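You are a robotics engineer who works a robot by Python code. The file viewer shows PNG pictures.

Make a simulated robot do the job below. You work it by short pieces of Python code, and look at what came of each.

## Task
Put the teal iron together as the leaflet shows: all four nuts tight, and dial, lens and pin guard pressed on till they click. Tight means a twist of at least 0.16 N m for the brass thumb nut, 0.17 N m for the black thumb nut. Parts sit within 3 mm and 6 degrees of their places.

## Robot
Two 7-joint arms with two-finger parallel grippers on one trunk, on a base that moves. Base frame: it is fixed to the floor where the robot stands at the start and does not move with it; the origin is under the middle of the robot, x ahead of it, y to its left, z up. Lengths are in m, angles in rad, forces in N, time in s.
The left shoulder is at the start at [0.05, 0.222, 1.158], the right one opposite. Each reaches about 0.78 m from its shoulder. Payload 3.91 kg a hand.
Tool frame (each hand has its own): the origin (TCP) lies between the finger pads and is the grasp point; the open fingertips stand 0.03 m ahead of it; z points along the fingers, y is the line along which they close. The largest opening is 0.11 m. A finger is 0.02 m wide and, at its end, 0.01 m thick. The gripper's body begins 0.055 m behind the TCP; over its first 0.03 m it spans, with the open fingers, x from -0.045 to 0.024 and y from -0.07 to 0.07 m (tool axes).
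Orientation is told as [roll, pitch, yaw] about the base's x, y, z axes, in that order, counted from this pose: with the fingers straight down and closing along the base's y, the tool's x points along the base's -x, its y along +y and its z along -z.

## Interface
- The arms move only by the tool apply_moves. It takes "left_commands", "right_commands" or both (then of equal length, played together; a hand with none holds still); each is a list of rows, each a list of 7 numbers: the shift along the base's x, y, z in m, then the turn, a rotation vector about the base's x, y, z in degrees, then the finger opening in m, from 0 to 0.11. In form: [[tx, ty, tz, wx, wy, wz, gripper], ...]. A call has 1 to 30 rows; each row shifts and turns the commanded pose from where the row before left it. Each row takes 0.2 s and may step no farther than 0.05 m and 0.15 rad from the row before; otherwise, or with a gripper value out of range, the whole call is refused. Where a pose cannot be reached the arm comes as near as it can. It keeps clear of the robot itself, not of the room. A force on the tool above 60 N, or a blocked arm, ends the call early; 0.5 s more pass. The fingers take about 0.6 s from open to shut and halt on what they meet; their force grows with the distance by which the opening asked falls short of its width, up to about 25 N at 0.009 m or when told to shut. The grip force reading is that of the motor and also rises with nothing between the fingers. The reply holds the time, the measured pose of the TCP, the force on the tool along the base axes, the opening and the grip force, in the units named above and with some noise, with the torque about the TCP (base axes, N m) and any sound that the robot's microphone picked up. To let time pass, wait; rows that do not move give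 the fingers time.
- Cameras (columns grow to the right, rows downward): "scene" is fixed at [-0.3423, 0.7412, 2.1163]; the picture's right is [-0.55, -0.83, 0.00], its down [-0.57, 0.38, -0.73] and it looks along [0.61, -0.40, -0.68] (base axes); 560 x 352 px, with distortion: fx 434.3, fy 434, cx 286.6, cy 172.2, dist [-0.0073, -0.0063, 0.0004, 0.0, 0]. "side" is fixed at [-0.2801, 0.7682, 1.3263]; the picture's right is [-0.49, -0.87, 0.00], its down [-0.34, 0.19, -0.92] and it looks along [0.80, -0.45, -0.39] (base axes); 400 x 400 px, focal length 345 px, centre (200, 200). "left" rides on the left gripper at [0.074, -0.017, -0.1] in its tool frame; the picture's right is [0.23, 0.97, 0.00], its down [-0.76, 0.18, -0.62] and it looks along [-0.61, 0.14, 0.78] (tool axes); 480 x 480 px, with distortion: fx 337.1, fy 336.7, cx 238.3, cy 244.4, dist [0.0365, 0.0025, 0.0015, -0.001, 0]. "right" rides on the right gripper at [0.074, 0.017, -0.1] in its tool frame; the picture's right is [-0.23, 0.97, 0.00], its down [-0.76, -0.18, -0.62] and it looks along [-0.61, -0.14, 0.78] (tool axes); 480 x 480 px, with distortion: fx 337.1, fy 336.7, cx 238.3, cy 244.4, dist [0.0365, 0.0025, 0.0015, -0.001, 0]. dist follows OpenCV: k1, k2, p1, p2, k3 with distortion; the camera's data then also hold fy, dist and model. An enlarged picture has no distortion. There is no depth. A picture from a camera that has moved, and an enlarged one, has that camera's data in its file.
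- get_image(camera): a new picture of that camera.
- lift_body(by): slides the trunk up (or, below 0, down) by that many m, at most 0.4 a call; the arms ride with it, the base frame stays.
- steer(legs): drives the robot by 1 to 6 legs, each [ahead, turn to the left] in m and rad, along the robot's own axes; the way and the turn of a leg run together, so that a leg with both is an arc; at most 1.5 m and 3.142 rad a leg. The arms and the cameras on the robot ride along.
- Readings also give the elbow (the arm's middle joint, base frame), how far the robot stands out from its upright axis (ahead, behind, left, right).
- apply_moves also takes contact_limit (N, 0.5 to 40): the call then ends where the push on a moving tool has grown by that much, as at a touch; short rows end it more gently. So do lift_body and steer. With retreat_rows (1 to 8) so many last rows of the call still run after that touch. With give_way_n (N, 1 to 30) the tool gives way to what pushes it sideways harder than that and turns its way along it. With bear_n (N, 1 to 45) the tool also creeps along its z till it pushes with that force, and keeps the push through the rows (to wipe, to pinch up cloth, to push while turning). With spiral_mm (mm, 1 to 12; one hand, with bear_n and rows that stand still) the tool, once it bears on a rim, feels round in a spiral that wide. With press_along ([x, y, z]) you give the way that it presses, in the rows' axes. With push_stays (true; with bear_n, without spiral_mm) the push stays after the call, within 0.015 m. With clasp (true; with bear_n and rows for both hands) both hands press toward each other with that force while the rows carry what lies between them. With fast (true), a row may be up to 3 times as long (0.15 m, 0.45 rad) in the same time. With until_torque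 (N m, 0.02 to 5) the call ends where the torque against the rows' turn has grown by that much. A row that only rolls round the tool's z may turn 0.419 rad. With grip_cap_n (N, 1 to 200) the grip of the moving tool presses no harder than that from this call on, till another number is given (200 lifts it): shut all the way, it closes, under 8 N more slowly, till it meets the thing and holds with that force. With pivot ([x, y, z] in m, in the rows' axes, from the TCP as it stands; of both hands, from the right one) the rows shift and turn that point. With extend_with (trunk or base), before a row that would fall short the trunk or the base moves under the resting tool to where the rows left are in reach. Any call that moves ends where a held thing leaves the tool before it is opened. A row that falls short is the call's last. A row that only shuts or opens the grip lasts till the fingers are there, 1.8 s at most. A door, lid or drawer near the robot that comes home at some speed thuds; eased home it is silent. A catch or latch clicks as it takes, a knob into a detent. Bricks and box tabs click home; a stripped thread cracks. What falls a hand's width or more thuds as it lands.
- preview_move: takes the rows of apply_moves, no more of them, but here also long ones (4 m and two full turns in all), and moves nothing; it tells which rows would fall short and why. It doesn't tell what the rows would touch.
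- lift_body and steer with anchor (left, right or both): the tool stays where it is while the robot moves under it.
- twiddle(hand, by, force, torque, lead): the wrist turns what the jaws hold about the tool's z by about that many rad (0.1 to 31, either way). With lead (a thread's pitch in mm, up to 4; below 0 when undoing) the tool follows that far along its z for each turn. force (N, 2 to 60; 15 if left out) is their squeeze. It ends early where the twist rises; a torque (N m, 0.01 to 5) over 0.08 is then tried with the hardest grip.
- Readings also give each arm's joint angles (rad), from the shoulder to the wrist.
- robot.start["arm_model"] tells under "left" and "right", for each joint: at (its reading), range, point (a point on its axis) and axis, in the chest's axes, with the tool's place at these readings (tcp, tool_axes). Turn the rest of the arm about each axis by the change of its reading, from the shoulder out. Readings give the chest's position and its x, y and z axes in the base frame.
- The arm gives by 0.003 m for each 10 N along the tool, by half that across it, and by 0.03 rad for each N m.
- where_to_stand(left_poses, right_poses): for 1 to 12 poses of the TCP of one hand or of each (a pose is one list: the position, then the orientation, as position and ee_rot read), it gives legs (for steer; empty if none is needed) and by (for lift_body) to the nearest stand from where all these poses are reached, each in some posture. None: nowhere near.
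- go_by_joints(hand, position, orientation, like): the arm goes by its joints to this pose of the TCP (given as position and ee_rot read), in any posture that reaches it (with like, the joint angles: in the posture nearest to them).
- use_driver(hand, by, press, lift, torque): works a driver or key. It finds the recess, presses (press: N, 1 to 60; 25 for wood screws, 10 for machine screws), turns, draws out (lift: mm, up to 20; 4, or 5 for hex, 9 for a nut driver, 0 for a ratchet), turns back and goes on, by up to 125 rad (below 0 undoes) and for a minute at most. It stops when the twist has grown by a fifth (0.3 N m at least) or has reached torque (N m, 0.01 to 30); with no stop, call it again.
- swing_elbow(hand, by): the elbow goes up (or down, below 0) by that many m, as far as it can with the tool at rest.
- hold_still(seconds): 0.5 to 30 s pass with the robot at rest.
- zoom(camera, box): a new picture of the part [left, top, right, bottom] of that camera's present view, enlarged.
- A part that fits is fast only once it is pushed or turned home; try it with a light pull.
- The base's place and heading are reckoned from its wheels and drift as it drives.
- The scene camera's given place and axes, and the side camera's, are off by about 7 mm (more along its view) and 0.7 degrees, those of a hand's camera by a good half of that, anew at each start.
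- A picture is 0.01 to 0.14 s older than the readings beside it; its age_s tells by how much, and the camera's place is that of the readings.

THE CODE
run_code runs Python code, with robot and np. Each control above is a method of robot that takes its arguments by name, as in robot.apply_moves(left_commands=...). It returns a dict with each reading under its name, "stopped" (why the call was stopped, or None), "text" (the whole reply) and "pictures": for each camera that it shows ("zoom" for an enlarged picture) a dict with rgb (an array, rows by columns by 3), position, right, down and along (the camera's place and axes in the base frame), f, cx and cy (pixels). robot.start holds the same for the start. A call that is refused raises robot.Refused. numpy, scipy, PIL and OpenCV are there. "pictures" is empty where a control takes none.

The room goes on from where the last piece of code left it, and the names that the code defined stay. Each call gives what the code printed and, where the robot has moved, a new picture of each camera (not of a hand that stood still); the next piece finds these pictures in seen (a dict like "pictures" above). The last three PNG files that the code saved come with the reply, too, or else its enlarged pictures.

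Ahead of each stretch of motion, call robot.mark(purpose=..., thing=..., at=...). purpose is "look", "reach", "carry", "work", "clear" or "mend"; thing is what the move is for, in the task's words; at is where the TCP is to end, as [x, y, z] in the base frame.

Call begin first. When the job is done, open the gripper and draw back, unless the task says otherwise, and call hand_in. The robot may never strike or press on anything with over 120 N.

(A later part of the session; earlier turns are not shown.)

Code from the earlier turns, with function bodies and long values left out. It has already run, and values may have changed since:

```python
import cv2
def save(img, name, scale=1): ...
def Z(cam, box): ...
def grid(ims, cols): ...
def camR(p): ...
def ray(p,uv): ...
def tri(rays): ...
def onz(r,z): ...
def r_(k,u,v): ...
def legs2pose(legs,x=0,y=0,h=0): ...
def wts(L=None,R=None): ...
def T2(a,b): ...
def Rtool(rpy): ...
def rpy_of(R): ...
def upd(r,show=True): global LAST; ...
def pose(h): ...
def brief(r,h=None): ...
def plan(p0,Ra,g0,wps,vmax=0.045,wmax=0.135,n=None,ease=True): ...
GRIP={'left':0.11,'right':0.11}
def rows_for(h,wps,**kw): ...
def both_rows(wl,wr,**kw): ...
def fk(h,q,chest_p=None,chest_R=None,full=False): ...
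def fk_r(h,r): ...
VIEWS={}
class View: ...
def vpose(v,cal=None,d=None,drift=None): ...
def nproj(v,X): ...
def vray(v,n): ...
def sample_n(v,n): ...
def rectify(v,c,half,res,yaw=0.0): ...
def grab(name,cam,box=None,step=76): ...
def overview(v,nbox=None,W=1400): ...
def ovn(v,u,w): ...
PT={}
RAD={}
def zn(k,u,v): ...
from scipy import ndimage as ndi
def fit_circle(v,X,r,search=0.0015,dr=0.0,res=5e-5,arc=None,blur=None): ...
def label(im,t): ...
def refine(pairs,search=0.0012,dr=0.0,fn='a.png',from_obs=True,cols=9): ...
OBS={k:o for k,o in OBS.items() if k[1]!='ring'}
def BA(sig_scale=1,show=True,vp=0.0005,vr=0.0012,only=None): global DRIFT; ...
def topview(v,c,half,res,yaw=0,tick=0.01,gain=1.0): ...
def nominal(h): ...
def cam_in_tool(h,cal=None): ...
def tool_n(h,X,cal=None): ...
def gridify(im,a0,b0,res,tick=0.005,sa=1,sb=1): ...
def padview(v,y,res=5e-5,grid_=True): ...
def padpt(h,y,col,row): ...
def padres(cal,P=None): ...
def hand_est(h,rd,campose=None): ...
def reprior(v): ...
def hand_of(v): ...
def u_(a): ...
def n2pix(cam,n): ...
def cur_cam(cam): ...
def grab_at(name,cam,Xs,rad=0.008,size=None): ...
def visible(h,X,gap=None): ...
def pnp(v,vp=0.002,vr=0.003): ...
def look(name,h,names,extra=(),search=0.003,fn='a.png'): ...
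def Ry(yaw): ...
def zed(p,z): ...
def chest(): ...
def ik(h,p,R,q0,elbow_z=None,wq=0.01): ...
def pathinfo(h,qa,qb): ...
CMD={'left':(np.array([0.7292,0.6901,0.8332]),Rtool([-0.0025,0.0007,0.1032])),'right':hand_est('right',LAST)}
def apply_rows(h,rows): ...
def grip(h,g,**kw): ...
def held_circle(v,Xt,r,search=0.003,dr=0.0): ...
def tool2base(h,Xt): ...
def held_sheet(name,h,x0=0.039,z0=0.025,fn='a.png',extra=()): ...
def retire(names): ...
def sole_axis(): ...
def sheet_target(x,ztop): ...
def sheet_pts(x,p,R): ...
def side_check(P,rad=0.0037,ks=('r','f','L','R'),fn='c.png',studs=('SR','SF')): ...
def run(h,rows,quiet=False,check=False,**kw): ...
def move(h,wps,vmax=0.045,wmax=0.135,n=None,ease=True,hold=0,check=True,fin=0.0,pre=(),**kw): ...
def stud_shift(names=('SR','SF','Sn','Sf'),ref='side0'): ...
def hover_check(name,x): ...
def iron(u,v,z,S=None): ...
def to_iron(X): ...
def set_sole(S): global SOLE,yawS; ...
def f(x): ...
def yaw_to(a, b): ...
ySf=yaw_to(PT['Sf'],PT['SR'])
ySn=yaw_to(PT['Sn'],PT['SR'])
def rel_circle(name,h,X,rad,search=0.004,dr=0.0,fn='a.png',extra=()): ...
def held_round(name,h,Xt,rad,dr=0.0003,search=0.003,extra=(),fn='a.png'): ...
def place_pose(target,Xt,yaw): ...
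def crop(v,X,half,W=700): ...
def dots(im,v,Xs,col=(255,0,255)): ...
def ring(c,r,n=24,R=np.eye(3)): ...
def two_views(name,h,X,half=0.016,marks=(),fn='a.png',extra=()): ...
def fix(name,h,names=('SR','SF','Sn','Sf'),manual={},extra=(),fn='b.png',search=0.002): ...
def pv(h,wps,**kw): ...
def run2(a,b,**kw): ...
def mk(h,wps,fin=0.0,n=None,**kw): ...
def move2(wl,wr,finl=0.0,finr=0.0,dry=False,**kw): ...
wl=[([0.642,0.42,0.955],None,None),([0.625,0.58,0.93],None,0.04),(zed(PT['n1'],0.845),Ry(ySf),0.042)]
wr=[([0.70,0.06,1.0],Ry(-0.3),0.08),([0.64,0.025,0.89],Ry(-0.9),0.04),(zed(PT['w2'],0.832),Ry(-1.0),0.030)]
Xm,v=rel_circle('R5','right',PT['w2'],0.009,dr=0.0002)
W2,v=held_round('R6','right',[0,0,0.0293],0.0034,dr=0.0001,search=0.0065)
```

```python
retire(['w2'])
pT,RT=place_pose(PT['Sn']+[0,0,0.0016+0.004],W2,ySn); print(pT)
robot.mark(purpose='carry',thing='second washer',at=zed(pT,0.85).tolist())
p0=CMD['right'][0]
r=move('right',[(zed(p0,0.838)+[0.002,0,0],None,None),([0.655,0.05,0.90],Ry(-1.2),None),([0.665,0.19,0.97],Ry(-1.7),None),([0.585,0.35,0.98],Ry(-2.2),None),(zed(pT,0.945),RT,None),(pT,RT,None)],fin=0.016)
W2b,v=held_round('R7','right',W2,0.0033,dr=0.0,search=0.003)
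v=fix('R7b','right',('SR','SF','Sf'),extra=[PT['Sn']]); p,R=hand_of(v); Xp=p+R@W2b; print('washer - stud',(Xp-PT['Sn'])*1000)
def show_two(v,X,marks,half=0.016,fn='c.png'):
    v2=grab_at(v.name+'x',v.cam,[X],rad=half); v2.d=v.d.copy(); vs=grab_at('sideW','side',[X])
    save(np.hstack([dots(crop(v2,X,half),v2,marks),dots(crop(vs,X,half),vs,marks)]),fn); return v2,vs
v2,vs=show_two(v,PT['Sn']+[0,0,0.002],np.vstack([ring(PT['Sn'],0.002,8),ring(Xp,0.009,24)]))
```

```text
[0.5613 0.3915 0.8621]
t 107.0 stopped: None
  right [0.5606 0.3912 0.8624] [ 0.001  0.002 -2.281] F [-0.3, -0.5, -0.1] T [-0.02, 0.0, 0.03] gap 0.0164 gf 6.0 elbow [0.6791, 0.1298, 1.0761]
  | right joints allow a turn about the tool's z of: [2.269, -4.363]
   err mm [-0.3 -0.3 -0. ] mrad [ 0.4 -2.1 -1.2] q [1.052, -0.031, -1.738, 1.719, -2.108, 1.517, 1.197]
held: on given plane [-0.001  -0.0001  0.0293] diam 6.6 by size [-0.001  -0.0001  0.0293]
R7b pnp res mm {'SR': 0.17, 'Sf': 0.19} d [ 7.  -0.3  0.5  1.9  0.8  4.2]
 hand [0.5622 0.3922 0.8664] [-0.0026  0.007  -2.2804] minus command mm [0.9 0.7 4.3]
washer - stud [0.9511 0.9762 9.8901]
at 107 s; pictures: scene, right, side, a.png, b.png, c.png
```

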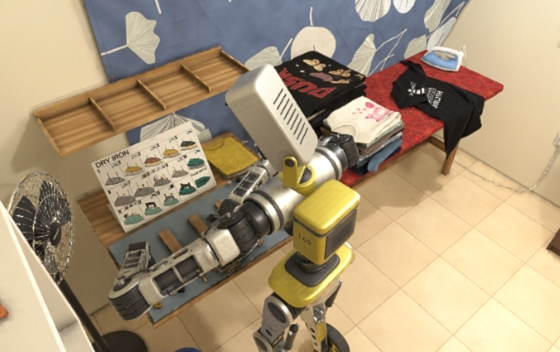

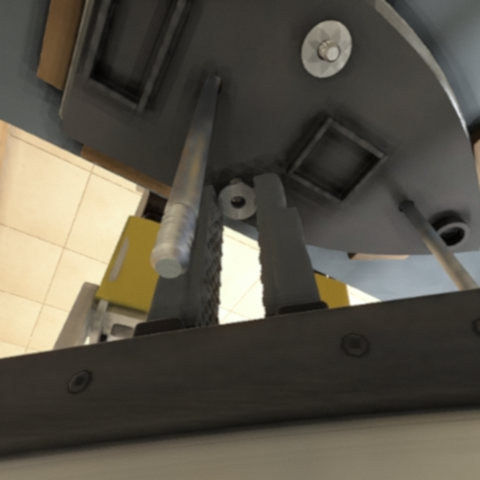

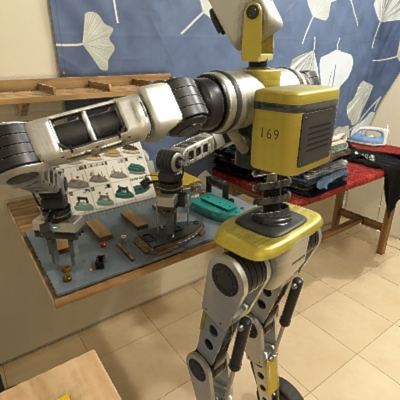

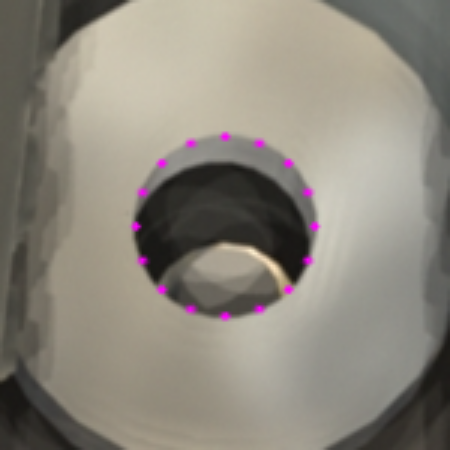

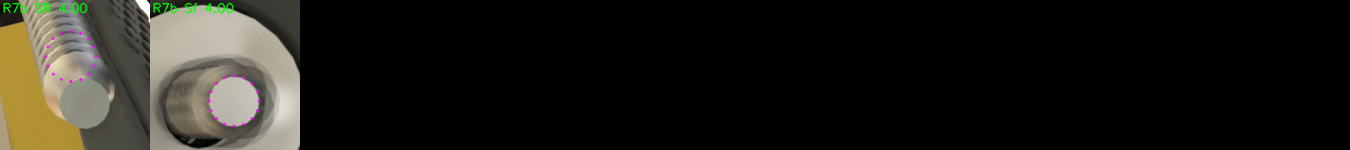

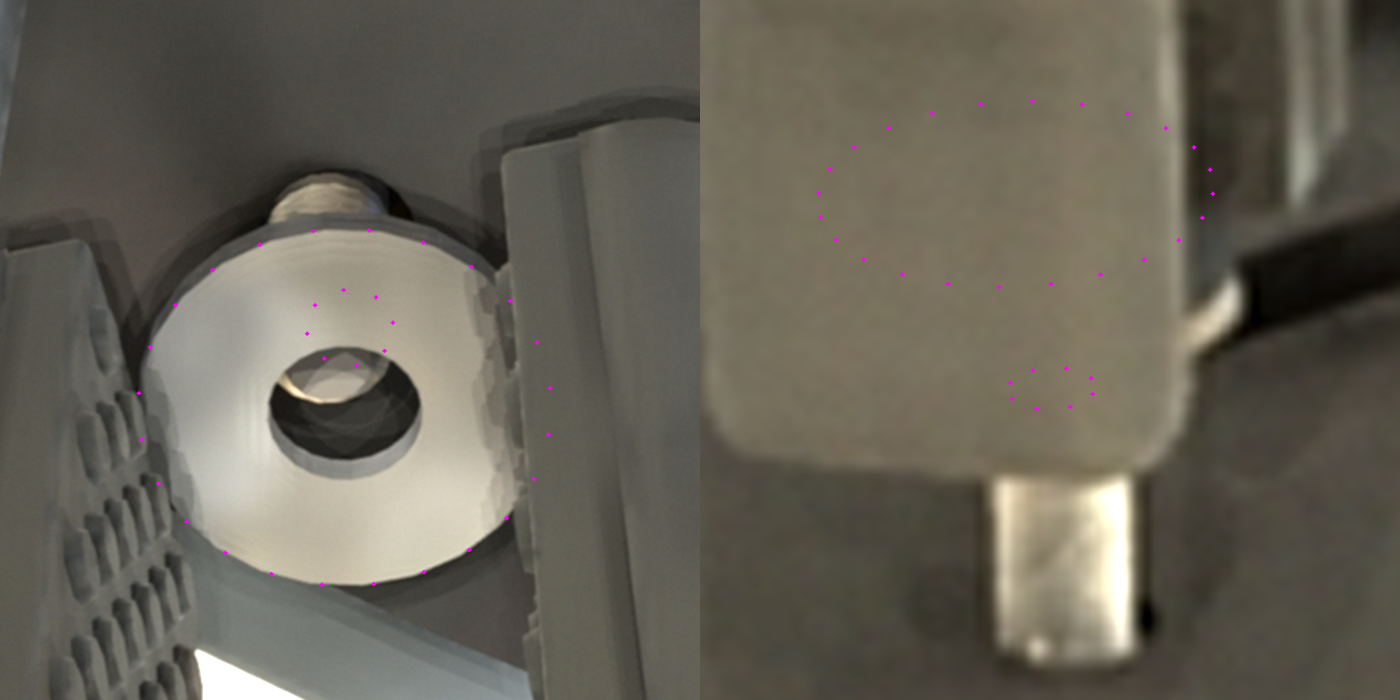

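```python
def fit_tip(v,X,search=0.0035,r=0.002,res=5e-5):
    half=r+search+0.0015; im=rectify(v,X,half,res); N=im.shape[0]
    g=ndi.gaussian_filter(np.log(im+12),(1.5,1.5,0)); gy,gx=np.gradient(g,axis=(0,1)); mag=np.sqrt((gy**2+gx**2).sum(-1)).astype(np.float32)
    yy,xx=np.mgrid[-40:41,-40:41]; disk=((np.hypot(yy,xx)<r/res*0.8)).astype(np.float32); inner=cv2.filter2D(np.sqrt(mag),-1,disk/disk.sum())
    th=np.linspace(0,2*np.pi,72,endpoint=False); sc=np.zeros((N,N),np.float32)
    for t in th:
        G=np.sqrt(np.linalg.norm(gy*np.cos(t)+gx*np.sin(t),axis=-1)).astype(np.float32)
        sc+=cv2.warpAffine(G,np.array([[1,0,-r/res*np.sin(t)],[0,1,-r/res*np.cos(t)]]),(N,N))/len(th)
    sc=sc-1.0*inner; k=int((r+0.0015)/res); sc[:k]=sc[-k:]=-9; sc[:,:k]=sc[:,-k:]=-9
    a,b=np.unravel_index(sc.argmax(),sc.shape); X1=np.array(X,float)-[(a-N/2+.5)*res,(b-N/2+.5)*res,0]
    return fit_circle(v,X1,r,0.00025)
def fix(name,h,names=('SR','SF','Sn','Sf'),manual={},extra=(),fn='b.png',search=0.0035,v=None):
    ns=[n for n in names if visible(h,PT[n])]
    if v is None: v=grab_at(name,h,[PT[n] for n in ns]+list(extra),rad=0.008)
    v.d=np.zeros(6); ims=[]
    for n in ns:
        Xm,rr,sc,vis=fit_tip(v,PT[n],search) if n[0]=='S' else fit_circle(v,PT[n],RAD[n],search)
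        OBS[(name,n)]=nproj(v,Xm); ims.append(label(vis,n))
    save(grid(ims,6),fn)
    for n,o in manual.items(): OBS[(name,n)]=o
    pnp(v,vp=0.0009,vr=0.0015); v.obs={k:OBS.pop(k) for k in [k for k in OBS if k[0]==name]}
    p,R=hand_of(v); print(' hand',p,rpy_of(R),'minus command mm',np.round((p-CMD[h][0])*1000,1)); return v
v=fix('R7b','right',('SR','SF','Sf'),v=VIEWS['R7b']); p,R=hand_of(v); Xp=p+R@W2b; print('washer - stud',(Xp-PT['Sn'])*1000)
v2,vs=show_two(v,PT['Sn']+[0,0,0.002],np.vstack([ring(PT['Sn'],0.002,8),ring(PT['Sn']-[0,0,0.0125],0.003,12),ring(Xp,0.009,24)]))
```

```text
R7b pnp res mm {'SR': 0.02, 'Sf': 0.02} d [-0.1 -0.3 -0.   2.1  0.7 -0.2]
 hand [0.5623 0.3915 0.8623] [ 0.0021  0.0017 -2.281 ] minus command mm [1.  0.  0.2]
washer - stud [1.1411 0.0505 5.8106]
at 107 s; pictures: b.png, c.png
```

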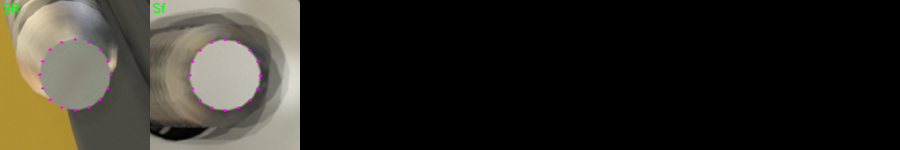

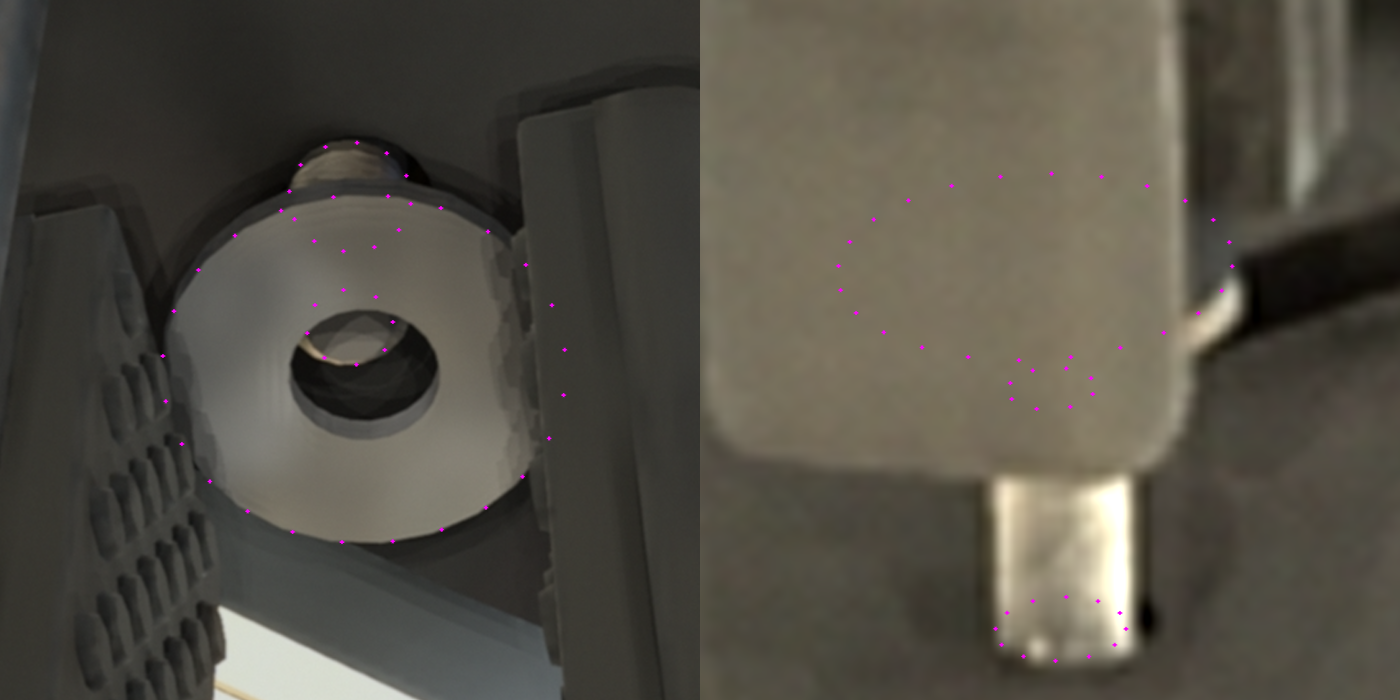

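```python
r=run('right',[[-0.0011,0,-0.0015,0,0,0,0],[0,0,-0.0025,0,0,0,0],[0,0,-0.003,0,0,0,0],[0,0,-0.004,0,0,0,0],[0,0,-0.003,0,0,0,0]],contact_limit=3)
v=fix('R8','right',('SR','SF','Sf')); p,R=hand_of(v); Xp=p+R@W2b; print('washer - stud',(Xp-PT['Sn'])*1000)
v2,vs=show_two(v,PT['Sn']-[0,0,0.004],np.vstack([ring(PT['Sn'],0.002,8),ring(Xp,0.009,24)]))
```

```text
t 108.4 stopped: None
  right [0.5608 0.3911 0.8488] [ 0.001  0.002 -2.281] F [-0.4, 0.0, -0.7] T [0.01, 0.0, 0.03] gap 0.0164 gf 6.2 elbow [0.6757, 0.1289, 1.0733]
  | right joints allow a turn about the tool's z of: [2.269, -4.363]
   err mm [0.7 0.1 0.6] mrad [ 1.2 -2.4 -0.2] q [1.033, -0.035, -1.759, 1.689, -2.129, 1.489, 1.185]
R8 pnp res mm {'Sf': 0.01} d [ 0.2 -0.3  0.1  1.9  0.5 -0.1]
 hand [0.562  0.3918 0.849 ] [ 0.0013  0.0023 -2.28  ] minus command mm [1.8 0.4 0.9]
washer - stud [ 0.7561  0.4255 -7.4593]
at 108 s; pictures: scene, right, side, b.png, c.png
```

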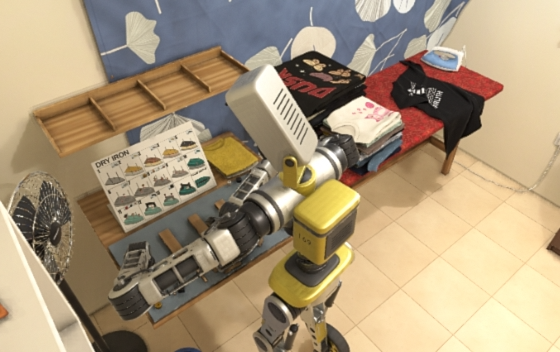

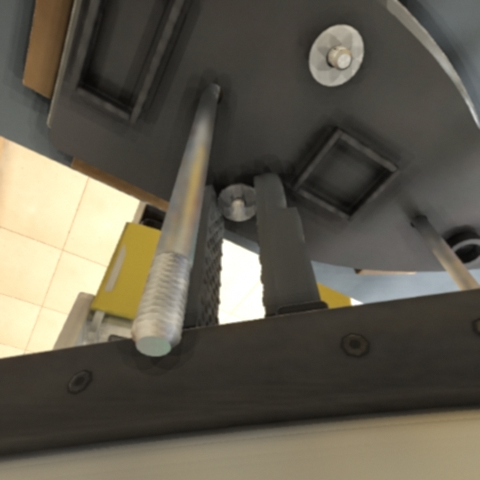

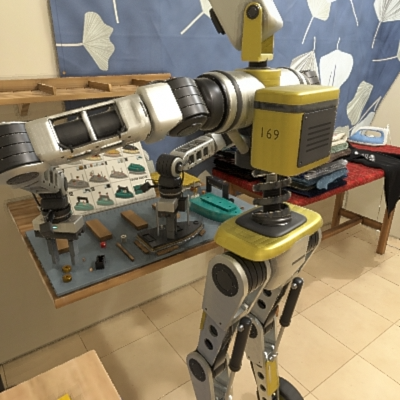

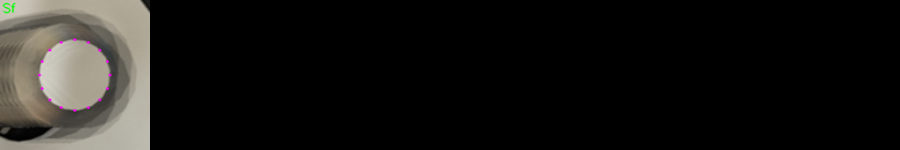

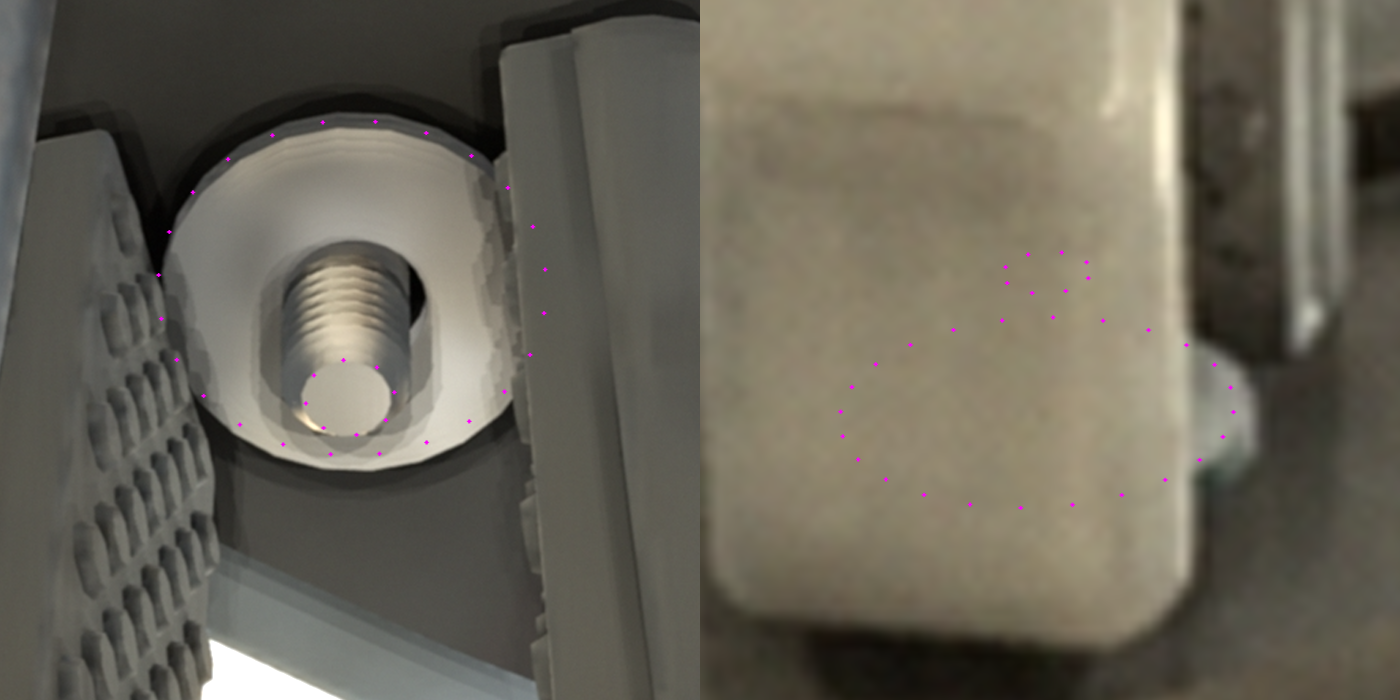

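```python
p0=CMD['right'][0]
robot.mark(purpose='clear',thing='second washer',at=[0.79,0.13,0.95])
r=grip('right',0.023,grip_cap_n=15)
ZTIP=0.031
gN=zed(CMD['left'][0],PT['n1'][2]-0.0065+ZTIP)
wr=[(zed(p0,0.94),None,0.03),(zed(p0,0.98)+[0.02,-0.02,0],Ry(-2.1),None),([0.70,0.22,0.985],Ry(-0.9),None),([0.80,0.135,0.95],Ry(0.1),0.075)]
b=mk('right',wr); a=mk('left',[(gN,None,0.036)],n=4,ease=False); a=[[0,0,0,0,0,0,GRIP['left']]]*(len(b)-4)+a
r=run2(a,b+[])
save(Z('side',[130,195,210,275])['rgb'],'c.png',2.5); stud_shift()
Xn,vn=rel_circle('L32','left',PT['n1'],0.0034,fn='b.png')
```

```text
t 109.0 stopped: None
  right [0.5608 0.3911 0.8487] [ 0.001  0.002 -2.281] F [1.1, -0.5, 0.7] T [0.01, -0.02, 0.0] gap 0.0232 gf 0.0 elbow [0.6757, 0.1289, 1.0733]
  | right joints allow a turn about the tool's z of: [2.269, -4.363]
   err mm [ 1.  -0.4  0.1] mrad [-0.1 -2.8 -0.6] q [1.033, -0.033, -1.761, 1.689, -2.129, 1.489, 1.185]
t 114.0 stopped: None
  left [0.5726 0.6961 0.829 ] [ 0.001 -0.004 -0.648] F [0.4, 0.4, 0.4] T [-0.03, 0.0, 0.02] gap 0.036 gf 0.1 elbow [0.3336, 0.7621, 1.1704]
  right [0.8005 0.1351 0.9491] [0.001 0.002 0.1  ] F [-0.1, 0.6, 0.4] T [-0.01, -0.04, 0.02] gap 0.0752 gf 0.1 elbow [0.6865, -0.1277, 1.1845]
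  | left joints allow a turn about the tool's z of: [2.618, -3.316]
  | right joints allow a turn about the tool's z of: [5.061, -0.873]
[0.922, 1.312, -1.545, 1.817, 1.227, -1.035, -0.297] [1.356, 0.888, -1.593, 1.845, -1.752, 1.428, -2.023]
stud shift across side view {'SR': (-0.13, 0.96), 'SF': (-0.26, 0.89), 'Sn': (-0.13, 0.71), 'Sf': (-0.26, 0.94)}
diam 6.8 seen at [0.5721 0.6967 0.8023] in tool [0.0007 0.0008 0.0262]
at 114 s; pictures: scene, right, left, side, c.png, b.png
```

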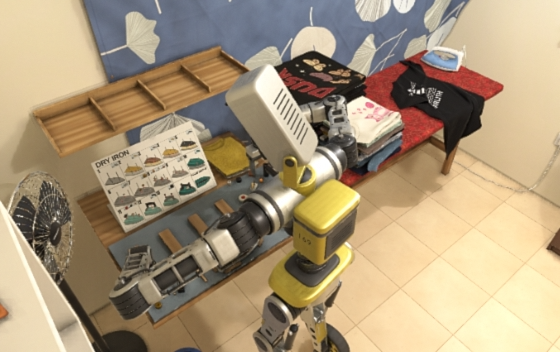

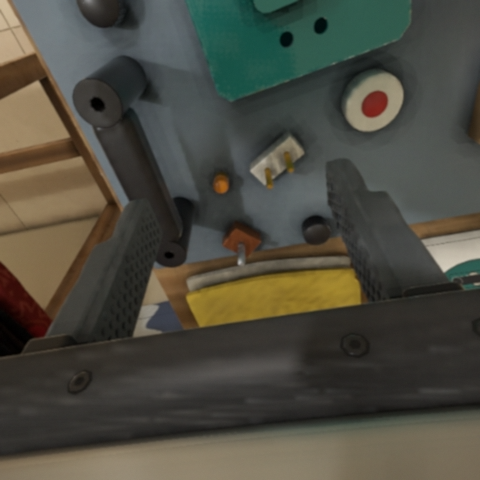

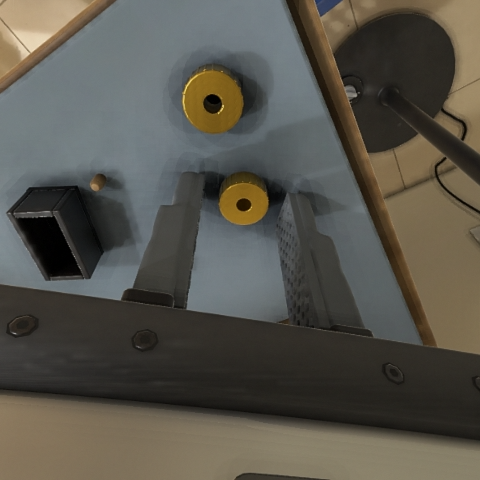

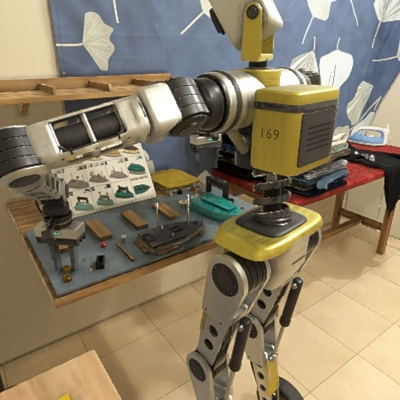

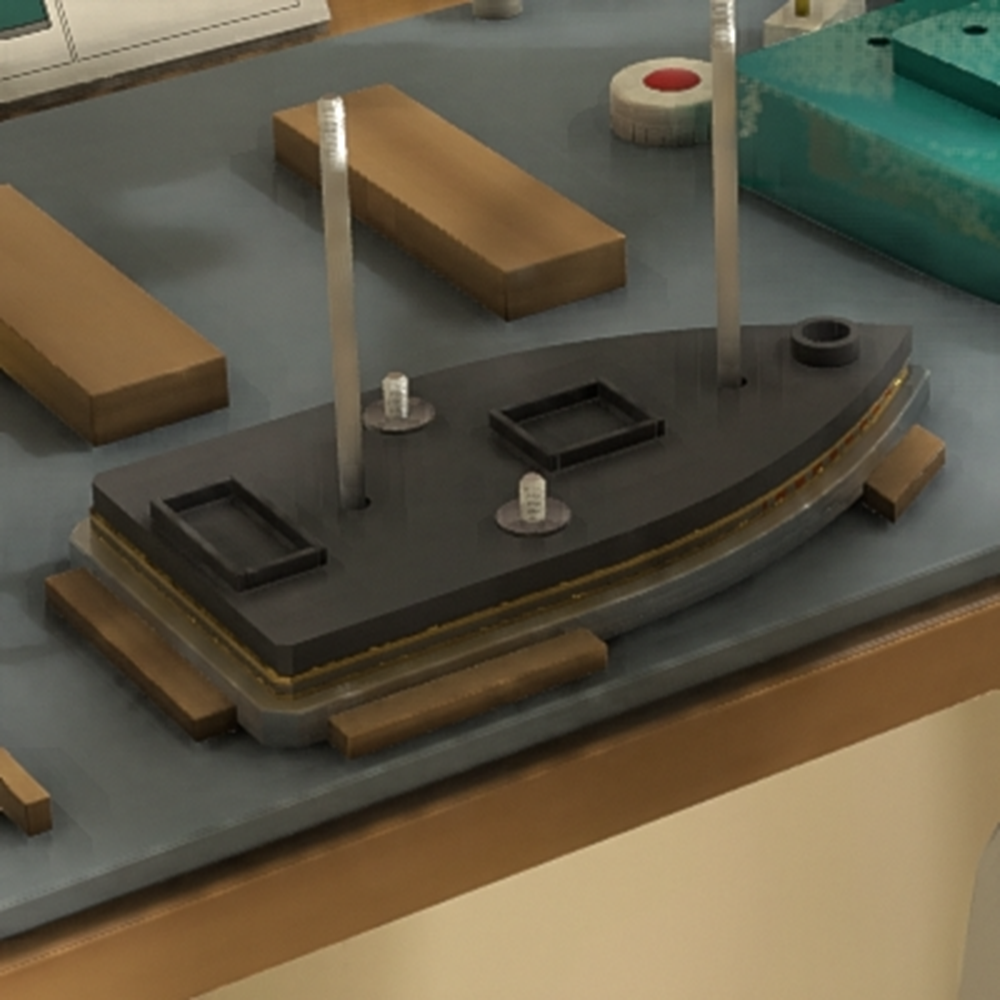

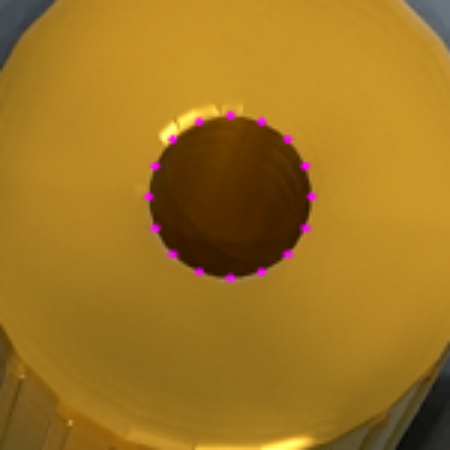

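```python
robot.mark(purpose='reach',thing='brass thumb nut',at=gN.tolist())
d=CMD['left'][1]@[0.0005,0.0005,0.0014]
r=run('left',[[*d,0,0,0,0.032],[0,0,0,0,0,0,0.0]],grip_cap_n=15)
v=look('L33','left',['n2'],fn='b.png'); p,R=hand_of(v); zt=((zed(p,PT['n1'][2])-p)@R)[2]; print('nut top in tool z',zt)
N1,v=held_round('L33b','left',[0,0,zt],0.0034,dr=0.0,search=0.004)
save(crop(v,tool2base('left',N1),0.018),'c.png')
```

```text
t 115.1 stopped: None
  left [0.5711 0.6966 0.8282] [ 0.001 -0.004 -0.648] F [0.9, -0.5, 0.1] T [-0.02, 0.05, -0.02] gap 0.0203 gf 14.0 elbow [0.3339, 0.7609, 1.1677]
  | left joints allow a turn about the tool's z of: [2.618, -3.316]
   err mm [ 0.2 -0.8  2. ] mrad [-0.6 -2.7 -0.5] q [0.918, 1.311, -1.545, 1.812, 1.229, -1.031, -0.3]
L33 pnp res mm {'n2': 0.0} d [ 0.2 -0.   0.   0.1  0.7 -0.1]
 hand [0.5712 0.6971 0.8278] [ 0.0014 -0.0021 -0.6474] read [0.5711, 0.6966, 0.8282] [0.001, -0.004, -0.648]
nut top in tool z 0.025440317880121414
held: on given plane [0.0002 0.0003 0.0254] diam 6.8 by size [0.0002 0.0003 0.0254]
at 115 s; pictures: scene, left, side, b.png, a.png, c.png
```

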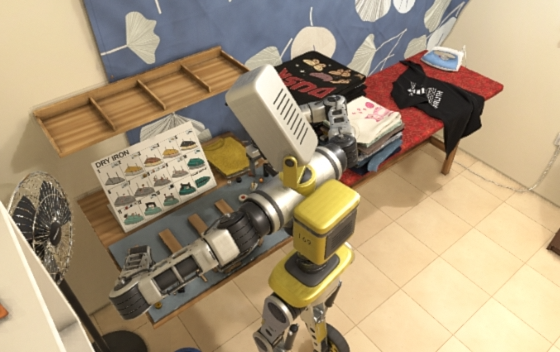

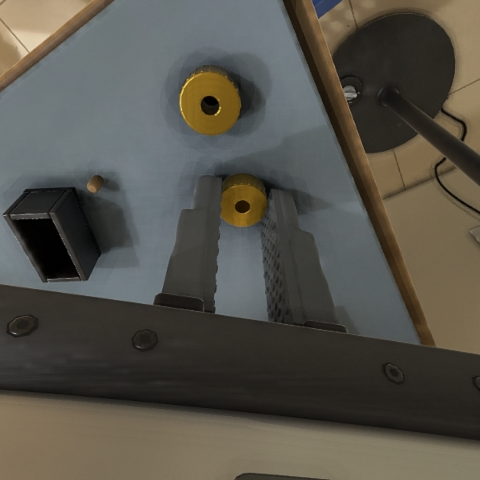

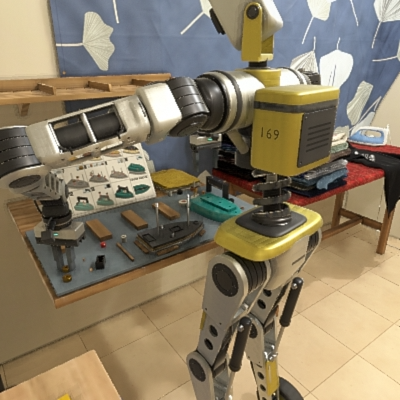

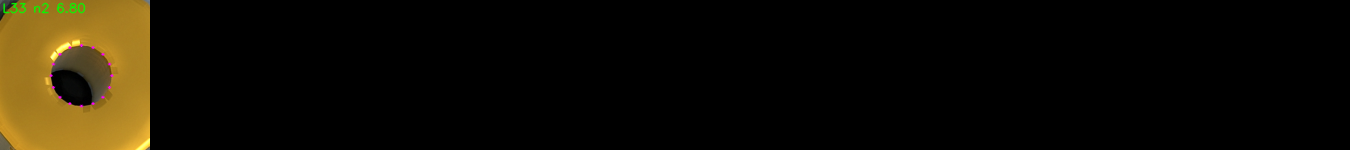

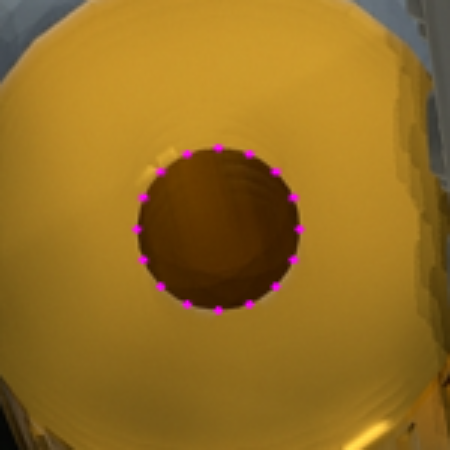

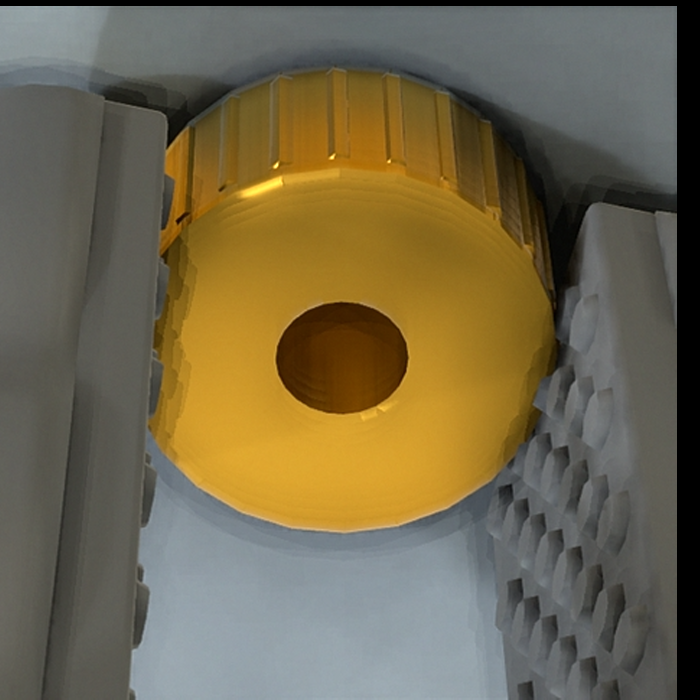

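```python
retire(['n1']); HN=0.011
y0=ySf+0.70
pT,RT=place_pose(PT['Sf']+[0,0,HN+0.003],N1,y0); pT+=[-0.0004,-0.0003,0]
robot.mark(purpose='carry',thing='brass thumb nut',at=zed(pT,pT[2]-0.004).tolist())
p0=CMD['left'][0]
r=move('left',[(zed(p0,0.855)+[0.004,-0.002,0],None,None),([0.625,0.60,0.93],Ry(-0.4),None),([0.65,0.46,0.978],Ry(-0.1),None),(zed(pT,0.96)+[0.008,-0.004,0],RT,None),(pT,RT,None)],fin=0.016)
N1b,v=held_round('L34','left',N1,0.0034,dr=0.0,search=0.002)
v=fix('L34b','left',('SR','SF','Sn')); p,R=hand_of(v); Xp=p+R@(N1b+[0,0,HN]); print('nut bottom - stud',(Xp-PT['Sf'])*1000)
v2,vs=show_two(v,PT['Sf']+[0,0,0.002],np.vstack([ring(PT['Sf']-[0,0,0.0108],0.003,12),ring(Xp,0.011,24),ring(Xp+[0,0,HN],0.011,24)]),half=0.02)
```

```text
t 118.4 stopped: None
  left [0.6274 0.3979 0.8692] [-0.001  0.004  0.056] F [-0.3, 0.4, -0.2] T [-0.01, -0.02, -0.01] gap 0.0203 gf 13.5 elbow [0.5092, 0.6599, 1.0859]
  | left joints allow a turn about the tool's z of: [4.538, -2.269]
   err mm [1.7 0.9 2.3] mrad [0.2 4.  2.8] q [1.011, 0.559, -1.559, 2.002, 1.023, -1.515, 1.265]
held: on given plane [0.0002 0.0003 0.0254] diam 6.8 by size [0.0001 0.0003 0.0254]
L34b pnp res mm {'SR': 0.02, 'Sn': 0.02} d [-0.3 -0.3  0.1 -0.  -0.4 -0.5]
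 hand [0.6286 0.3975 0.8689] [0.0001 0.0036 0.056 ] minus command mm [2.7 0.3 2.3]
nut bottom - stud [2.1631 0.0094 5.2583]
at 118 s; pictures: scene, left, side, a.png, b.png, c.png
```

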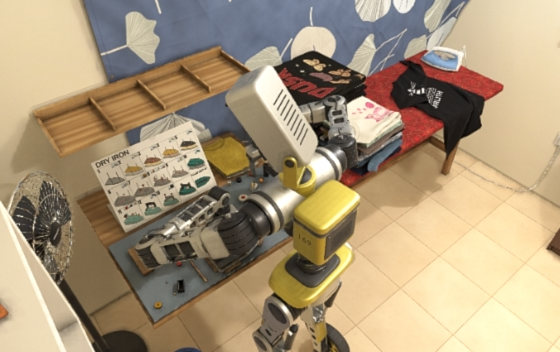

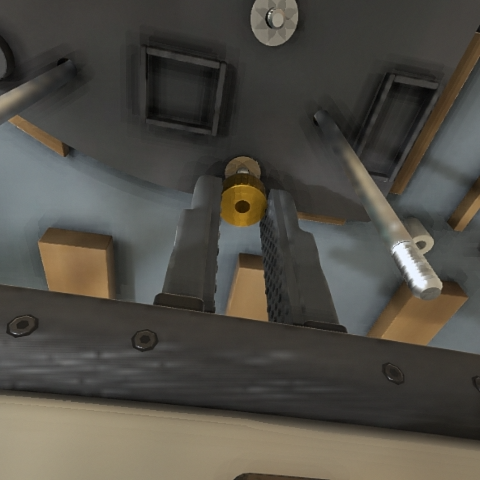

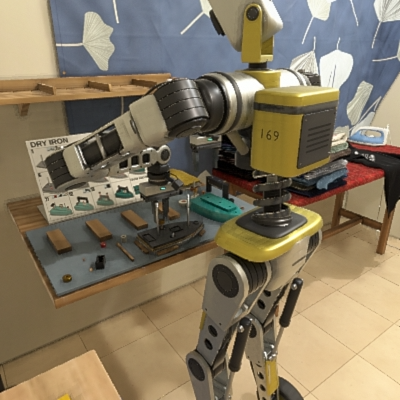

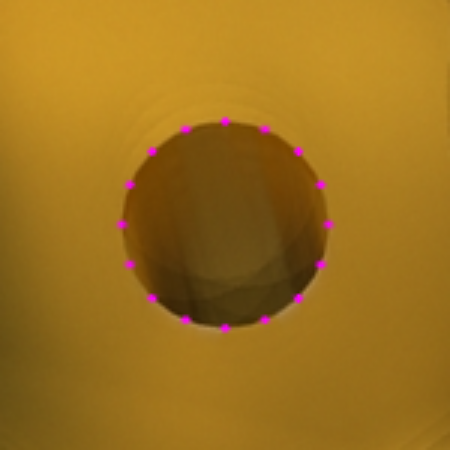

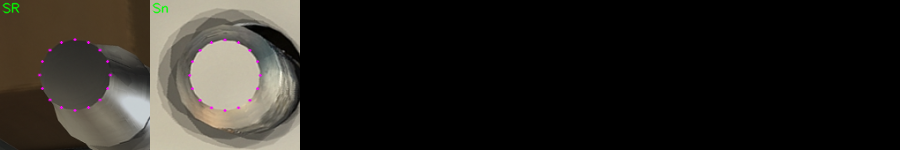

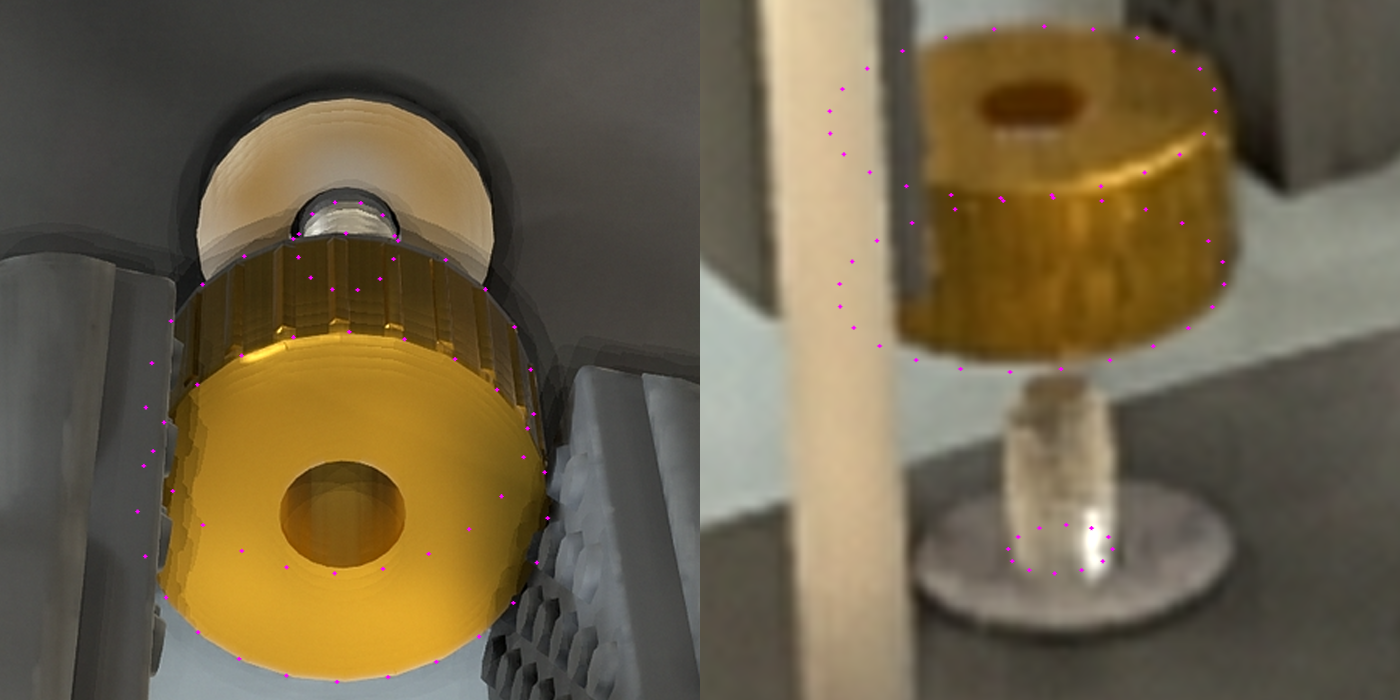

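```python
r=run('left',[[-0.002,0.0001,-0.002,0,0,0,0],[0,0,-0.002,0,0,0,0],[0,0,0,0,0,0,0]])
def nut_state(name,h,N,stud,names,show=True):
    v=fix(name,h,names); p,R=hand_of(v); Xp=p+R@(N+[0,0,HN]); print('nut bottom - stud',np.round((Xp-PT[stud])*1000,2))
    if show: show_two(v,PT[stud]+[0,0,0.0],np.vstack([ring(PT[stud]-[0,0,0.0108],0.003,12),ring(Xp,0.011,24),ring(Xp+[0,0,HN],0.011,24)]),half=0.02)
    return Xp
Xp=nut_state('L35','left',N1b,'Sf',('SR','SF','Sn'))
```

```text
t 119.1 stopped: None
  left [0.626  0.3989 0.8651] [-0.001  0.004  0.056] F [-0.2, 0.0, 0.4] T [-0.02, 0.02, -0.01] gap 0.0203 gf 13.8 elbow [0.5057, 0.6612, 1.0852]
  | left joints allow a turn about the tool's z of: [4.538, -2.269]
   err mm [1.4 1.1 2.3] mrad [-0.9  4.2  2.3] q [1.0, 0.562, -1.564, 2.005, 1.011, -1.508, 1.267]
L35 pnp res mm {'SR': 0.03, 'Sn': 0.02} d [-0.2 -0.3  0.2  0.2  0.  -0.6]
 hand [0.6258 0.3982 0.8649] [-0.0006  0.0034  0.0559] minus command mm [1.9 0.9 2.2]
nut bottom - stud [-0.66  0.7   1.24]
at 119 s; pictures: scene, left, side, b.png, c.png
```

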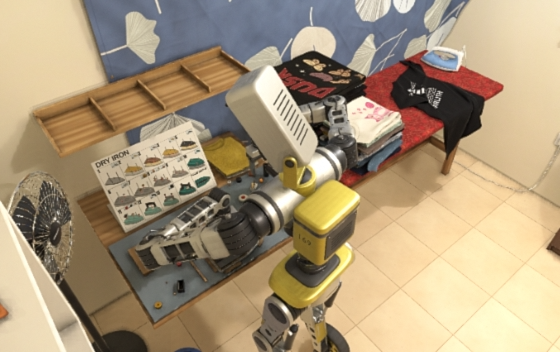

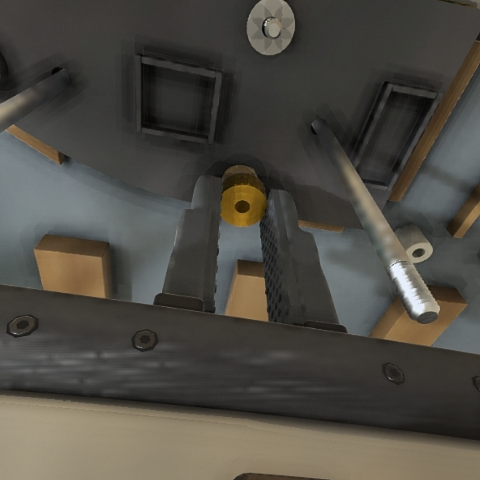

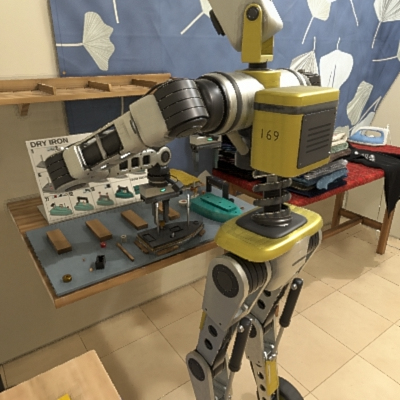

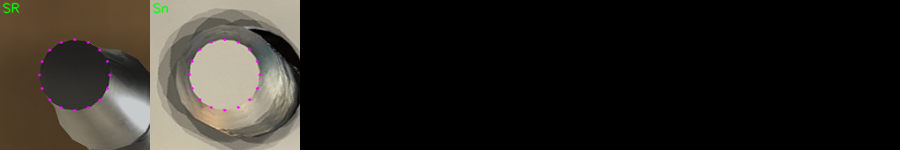

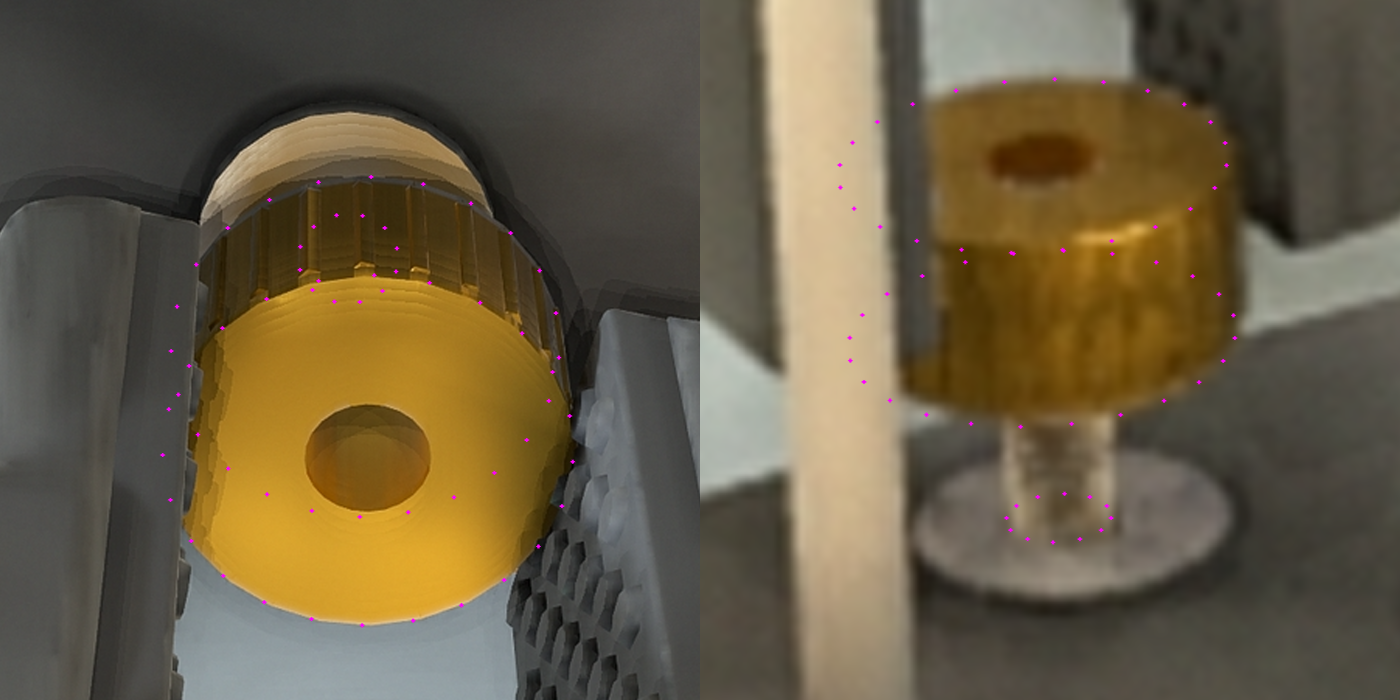

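```python
r=run('left',[[0.0006,-0.0006,-0.001,0,0,0,0]]+[[0,0,-0.002,0,0,0,0]]*5,contact_limit=3)
Xp=nut_state('L36','left',N1b,'Sf',('SR','SF','Sn'))
```

```text
t 120.4 stopped: stopped in row 4 (left hand): the force on the tool changed by as much as was asked; the commanded pose now lies on the row's line, as far along as the tool got
  left [0.6246 0.3972 0.8608] [0.002 0.001 0.056] F [-0.3, 0.5, -0.5] T [0.01, 0.01, 0.02] gap 0.0199 gf 14.5 elbow [0.5084, 0.6582, 1.0794]
  | left joints allow a turn about the tool's z of: [4.538, -2.269]
  | stopped in row 4 (left hand): the force on the tool changed by as much as was asked; the commanded pose now lies on the row's line, as far along as the tool got
   err mm [0.2 0.1 0. ] mrad [3.1 1.7 2.4] q [0.995, 0.553, -1.569, 1.997, 1.0, -1.508, 1.271]
L36 pnp res mm {'Sn': 0.01} d [ 0.  -0.3 -0.   1.   0.   0.1]
 hand [0.6257 0.3965 0.8614] [0.0035 0.0015 0.0555] minus command mm [ 1.2 -0.2  0.2]
nut bottom - stud [-0.65 -0.88 -2.26]
at 120 s; pictures: scene, left, side, b.png, c.png
```

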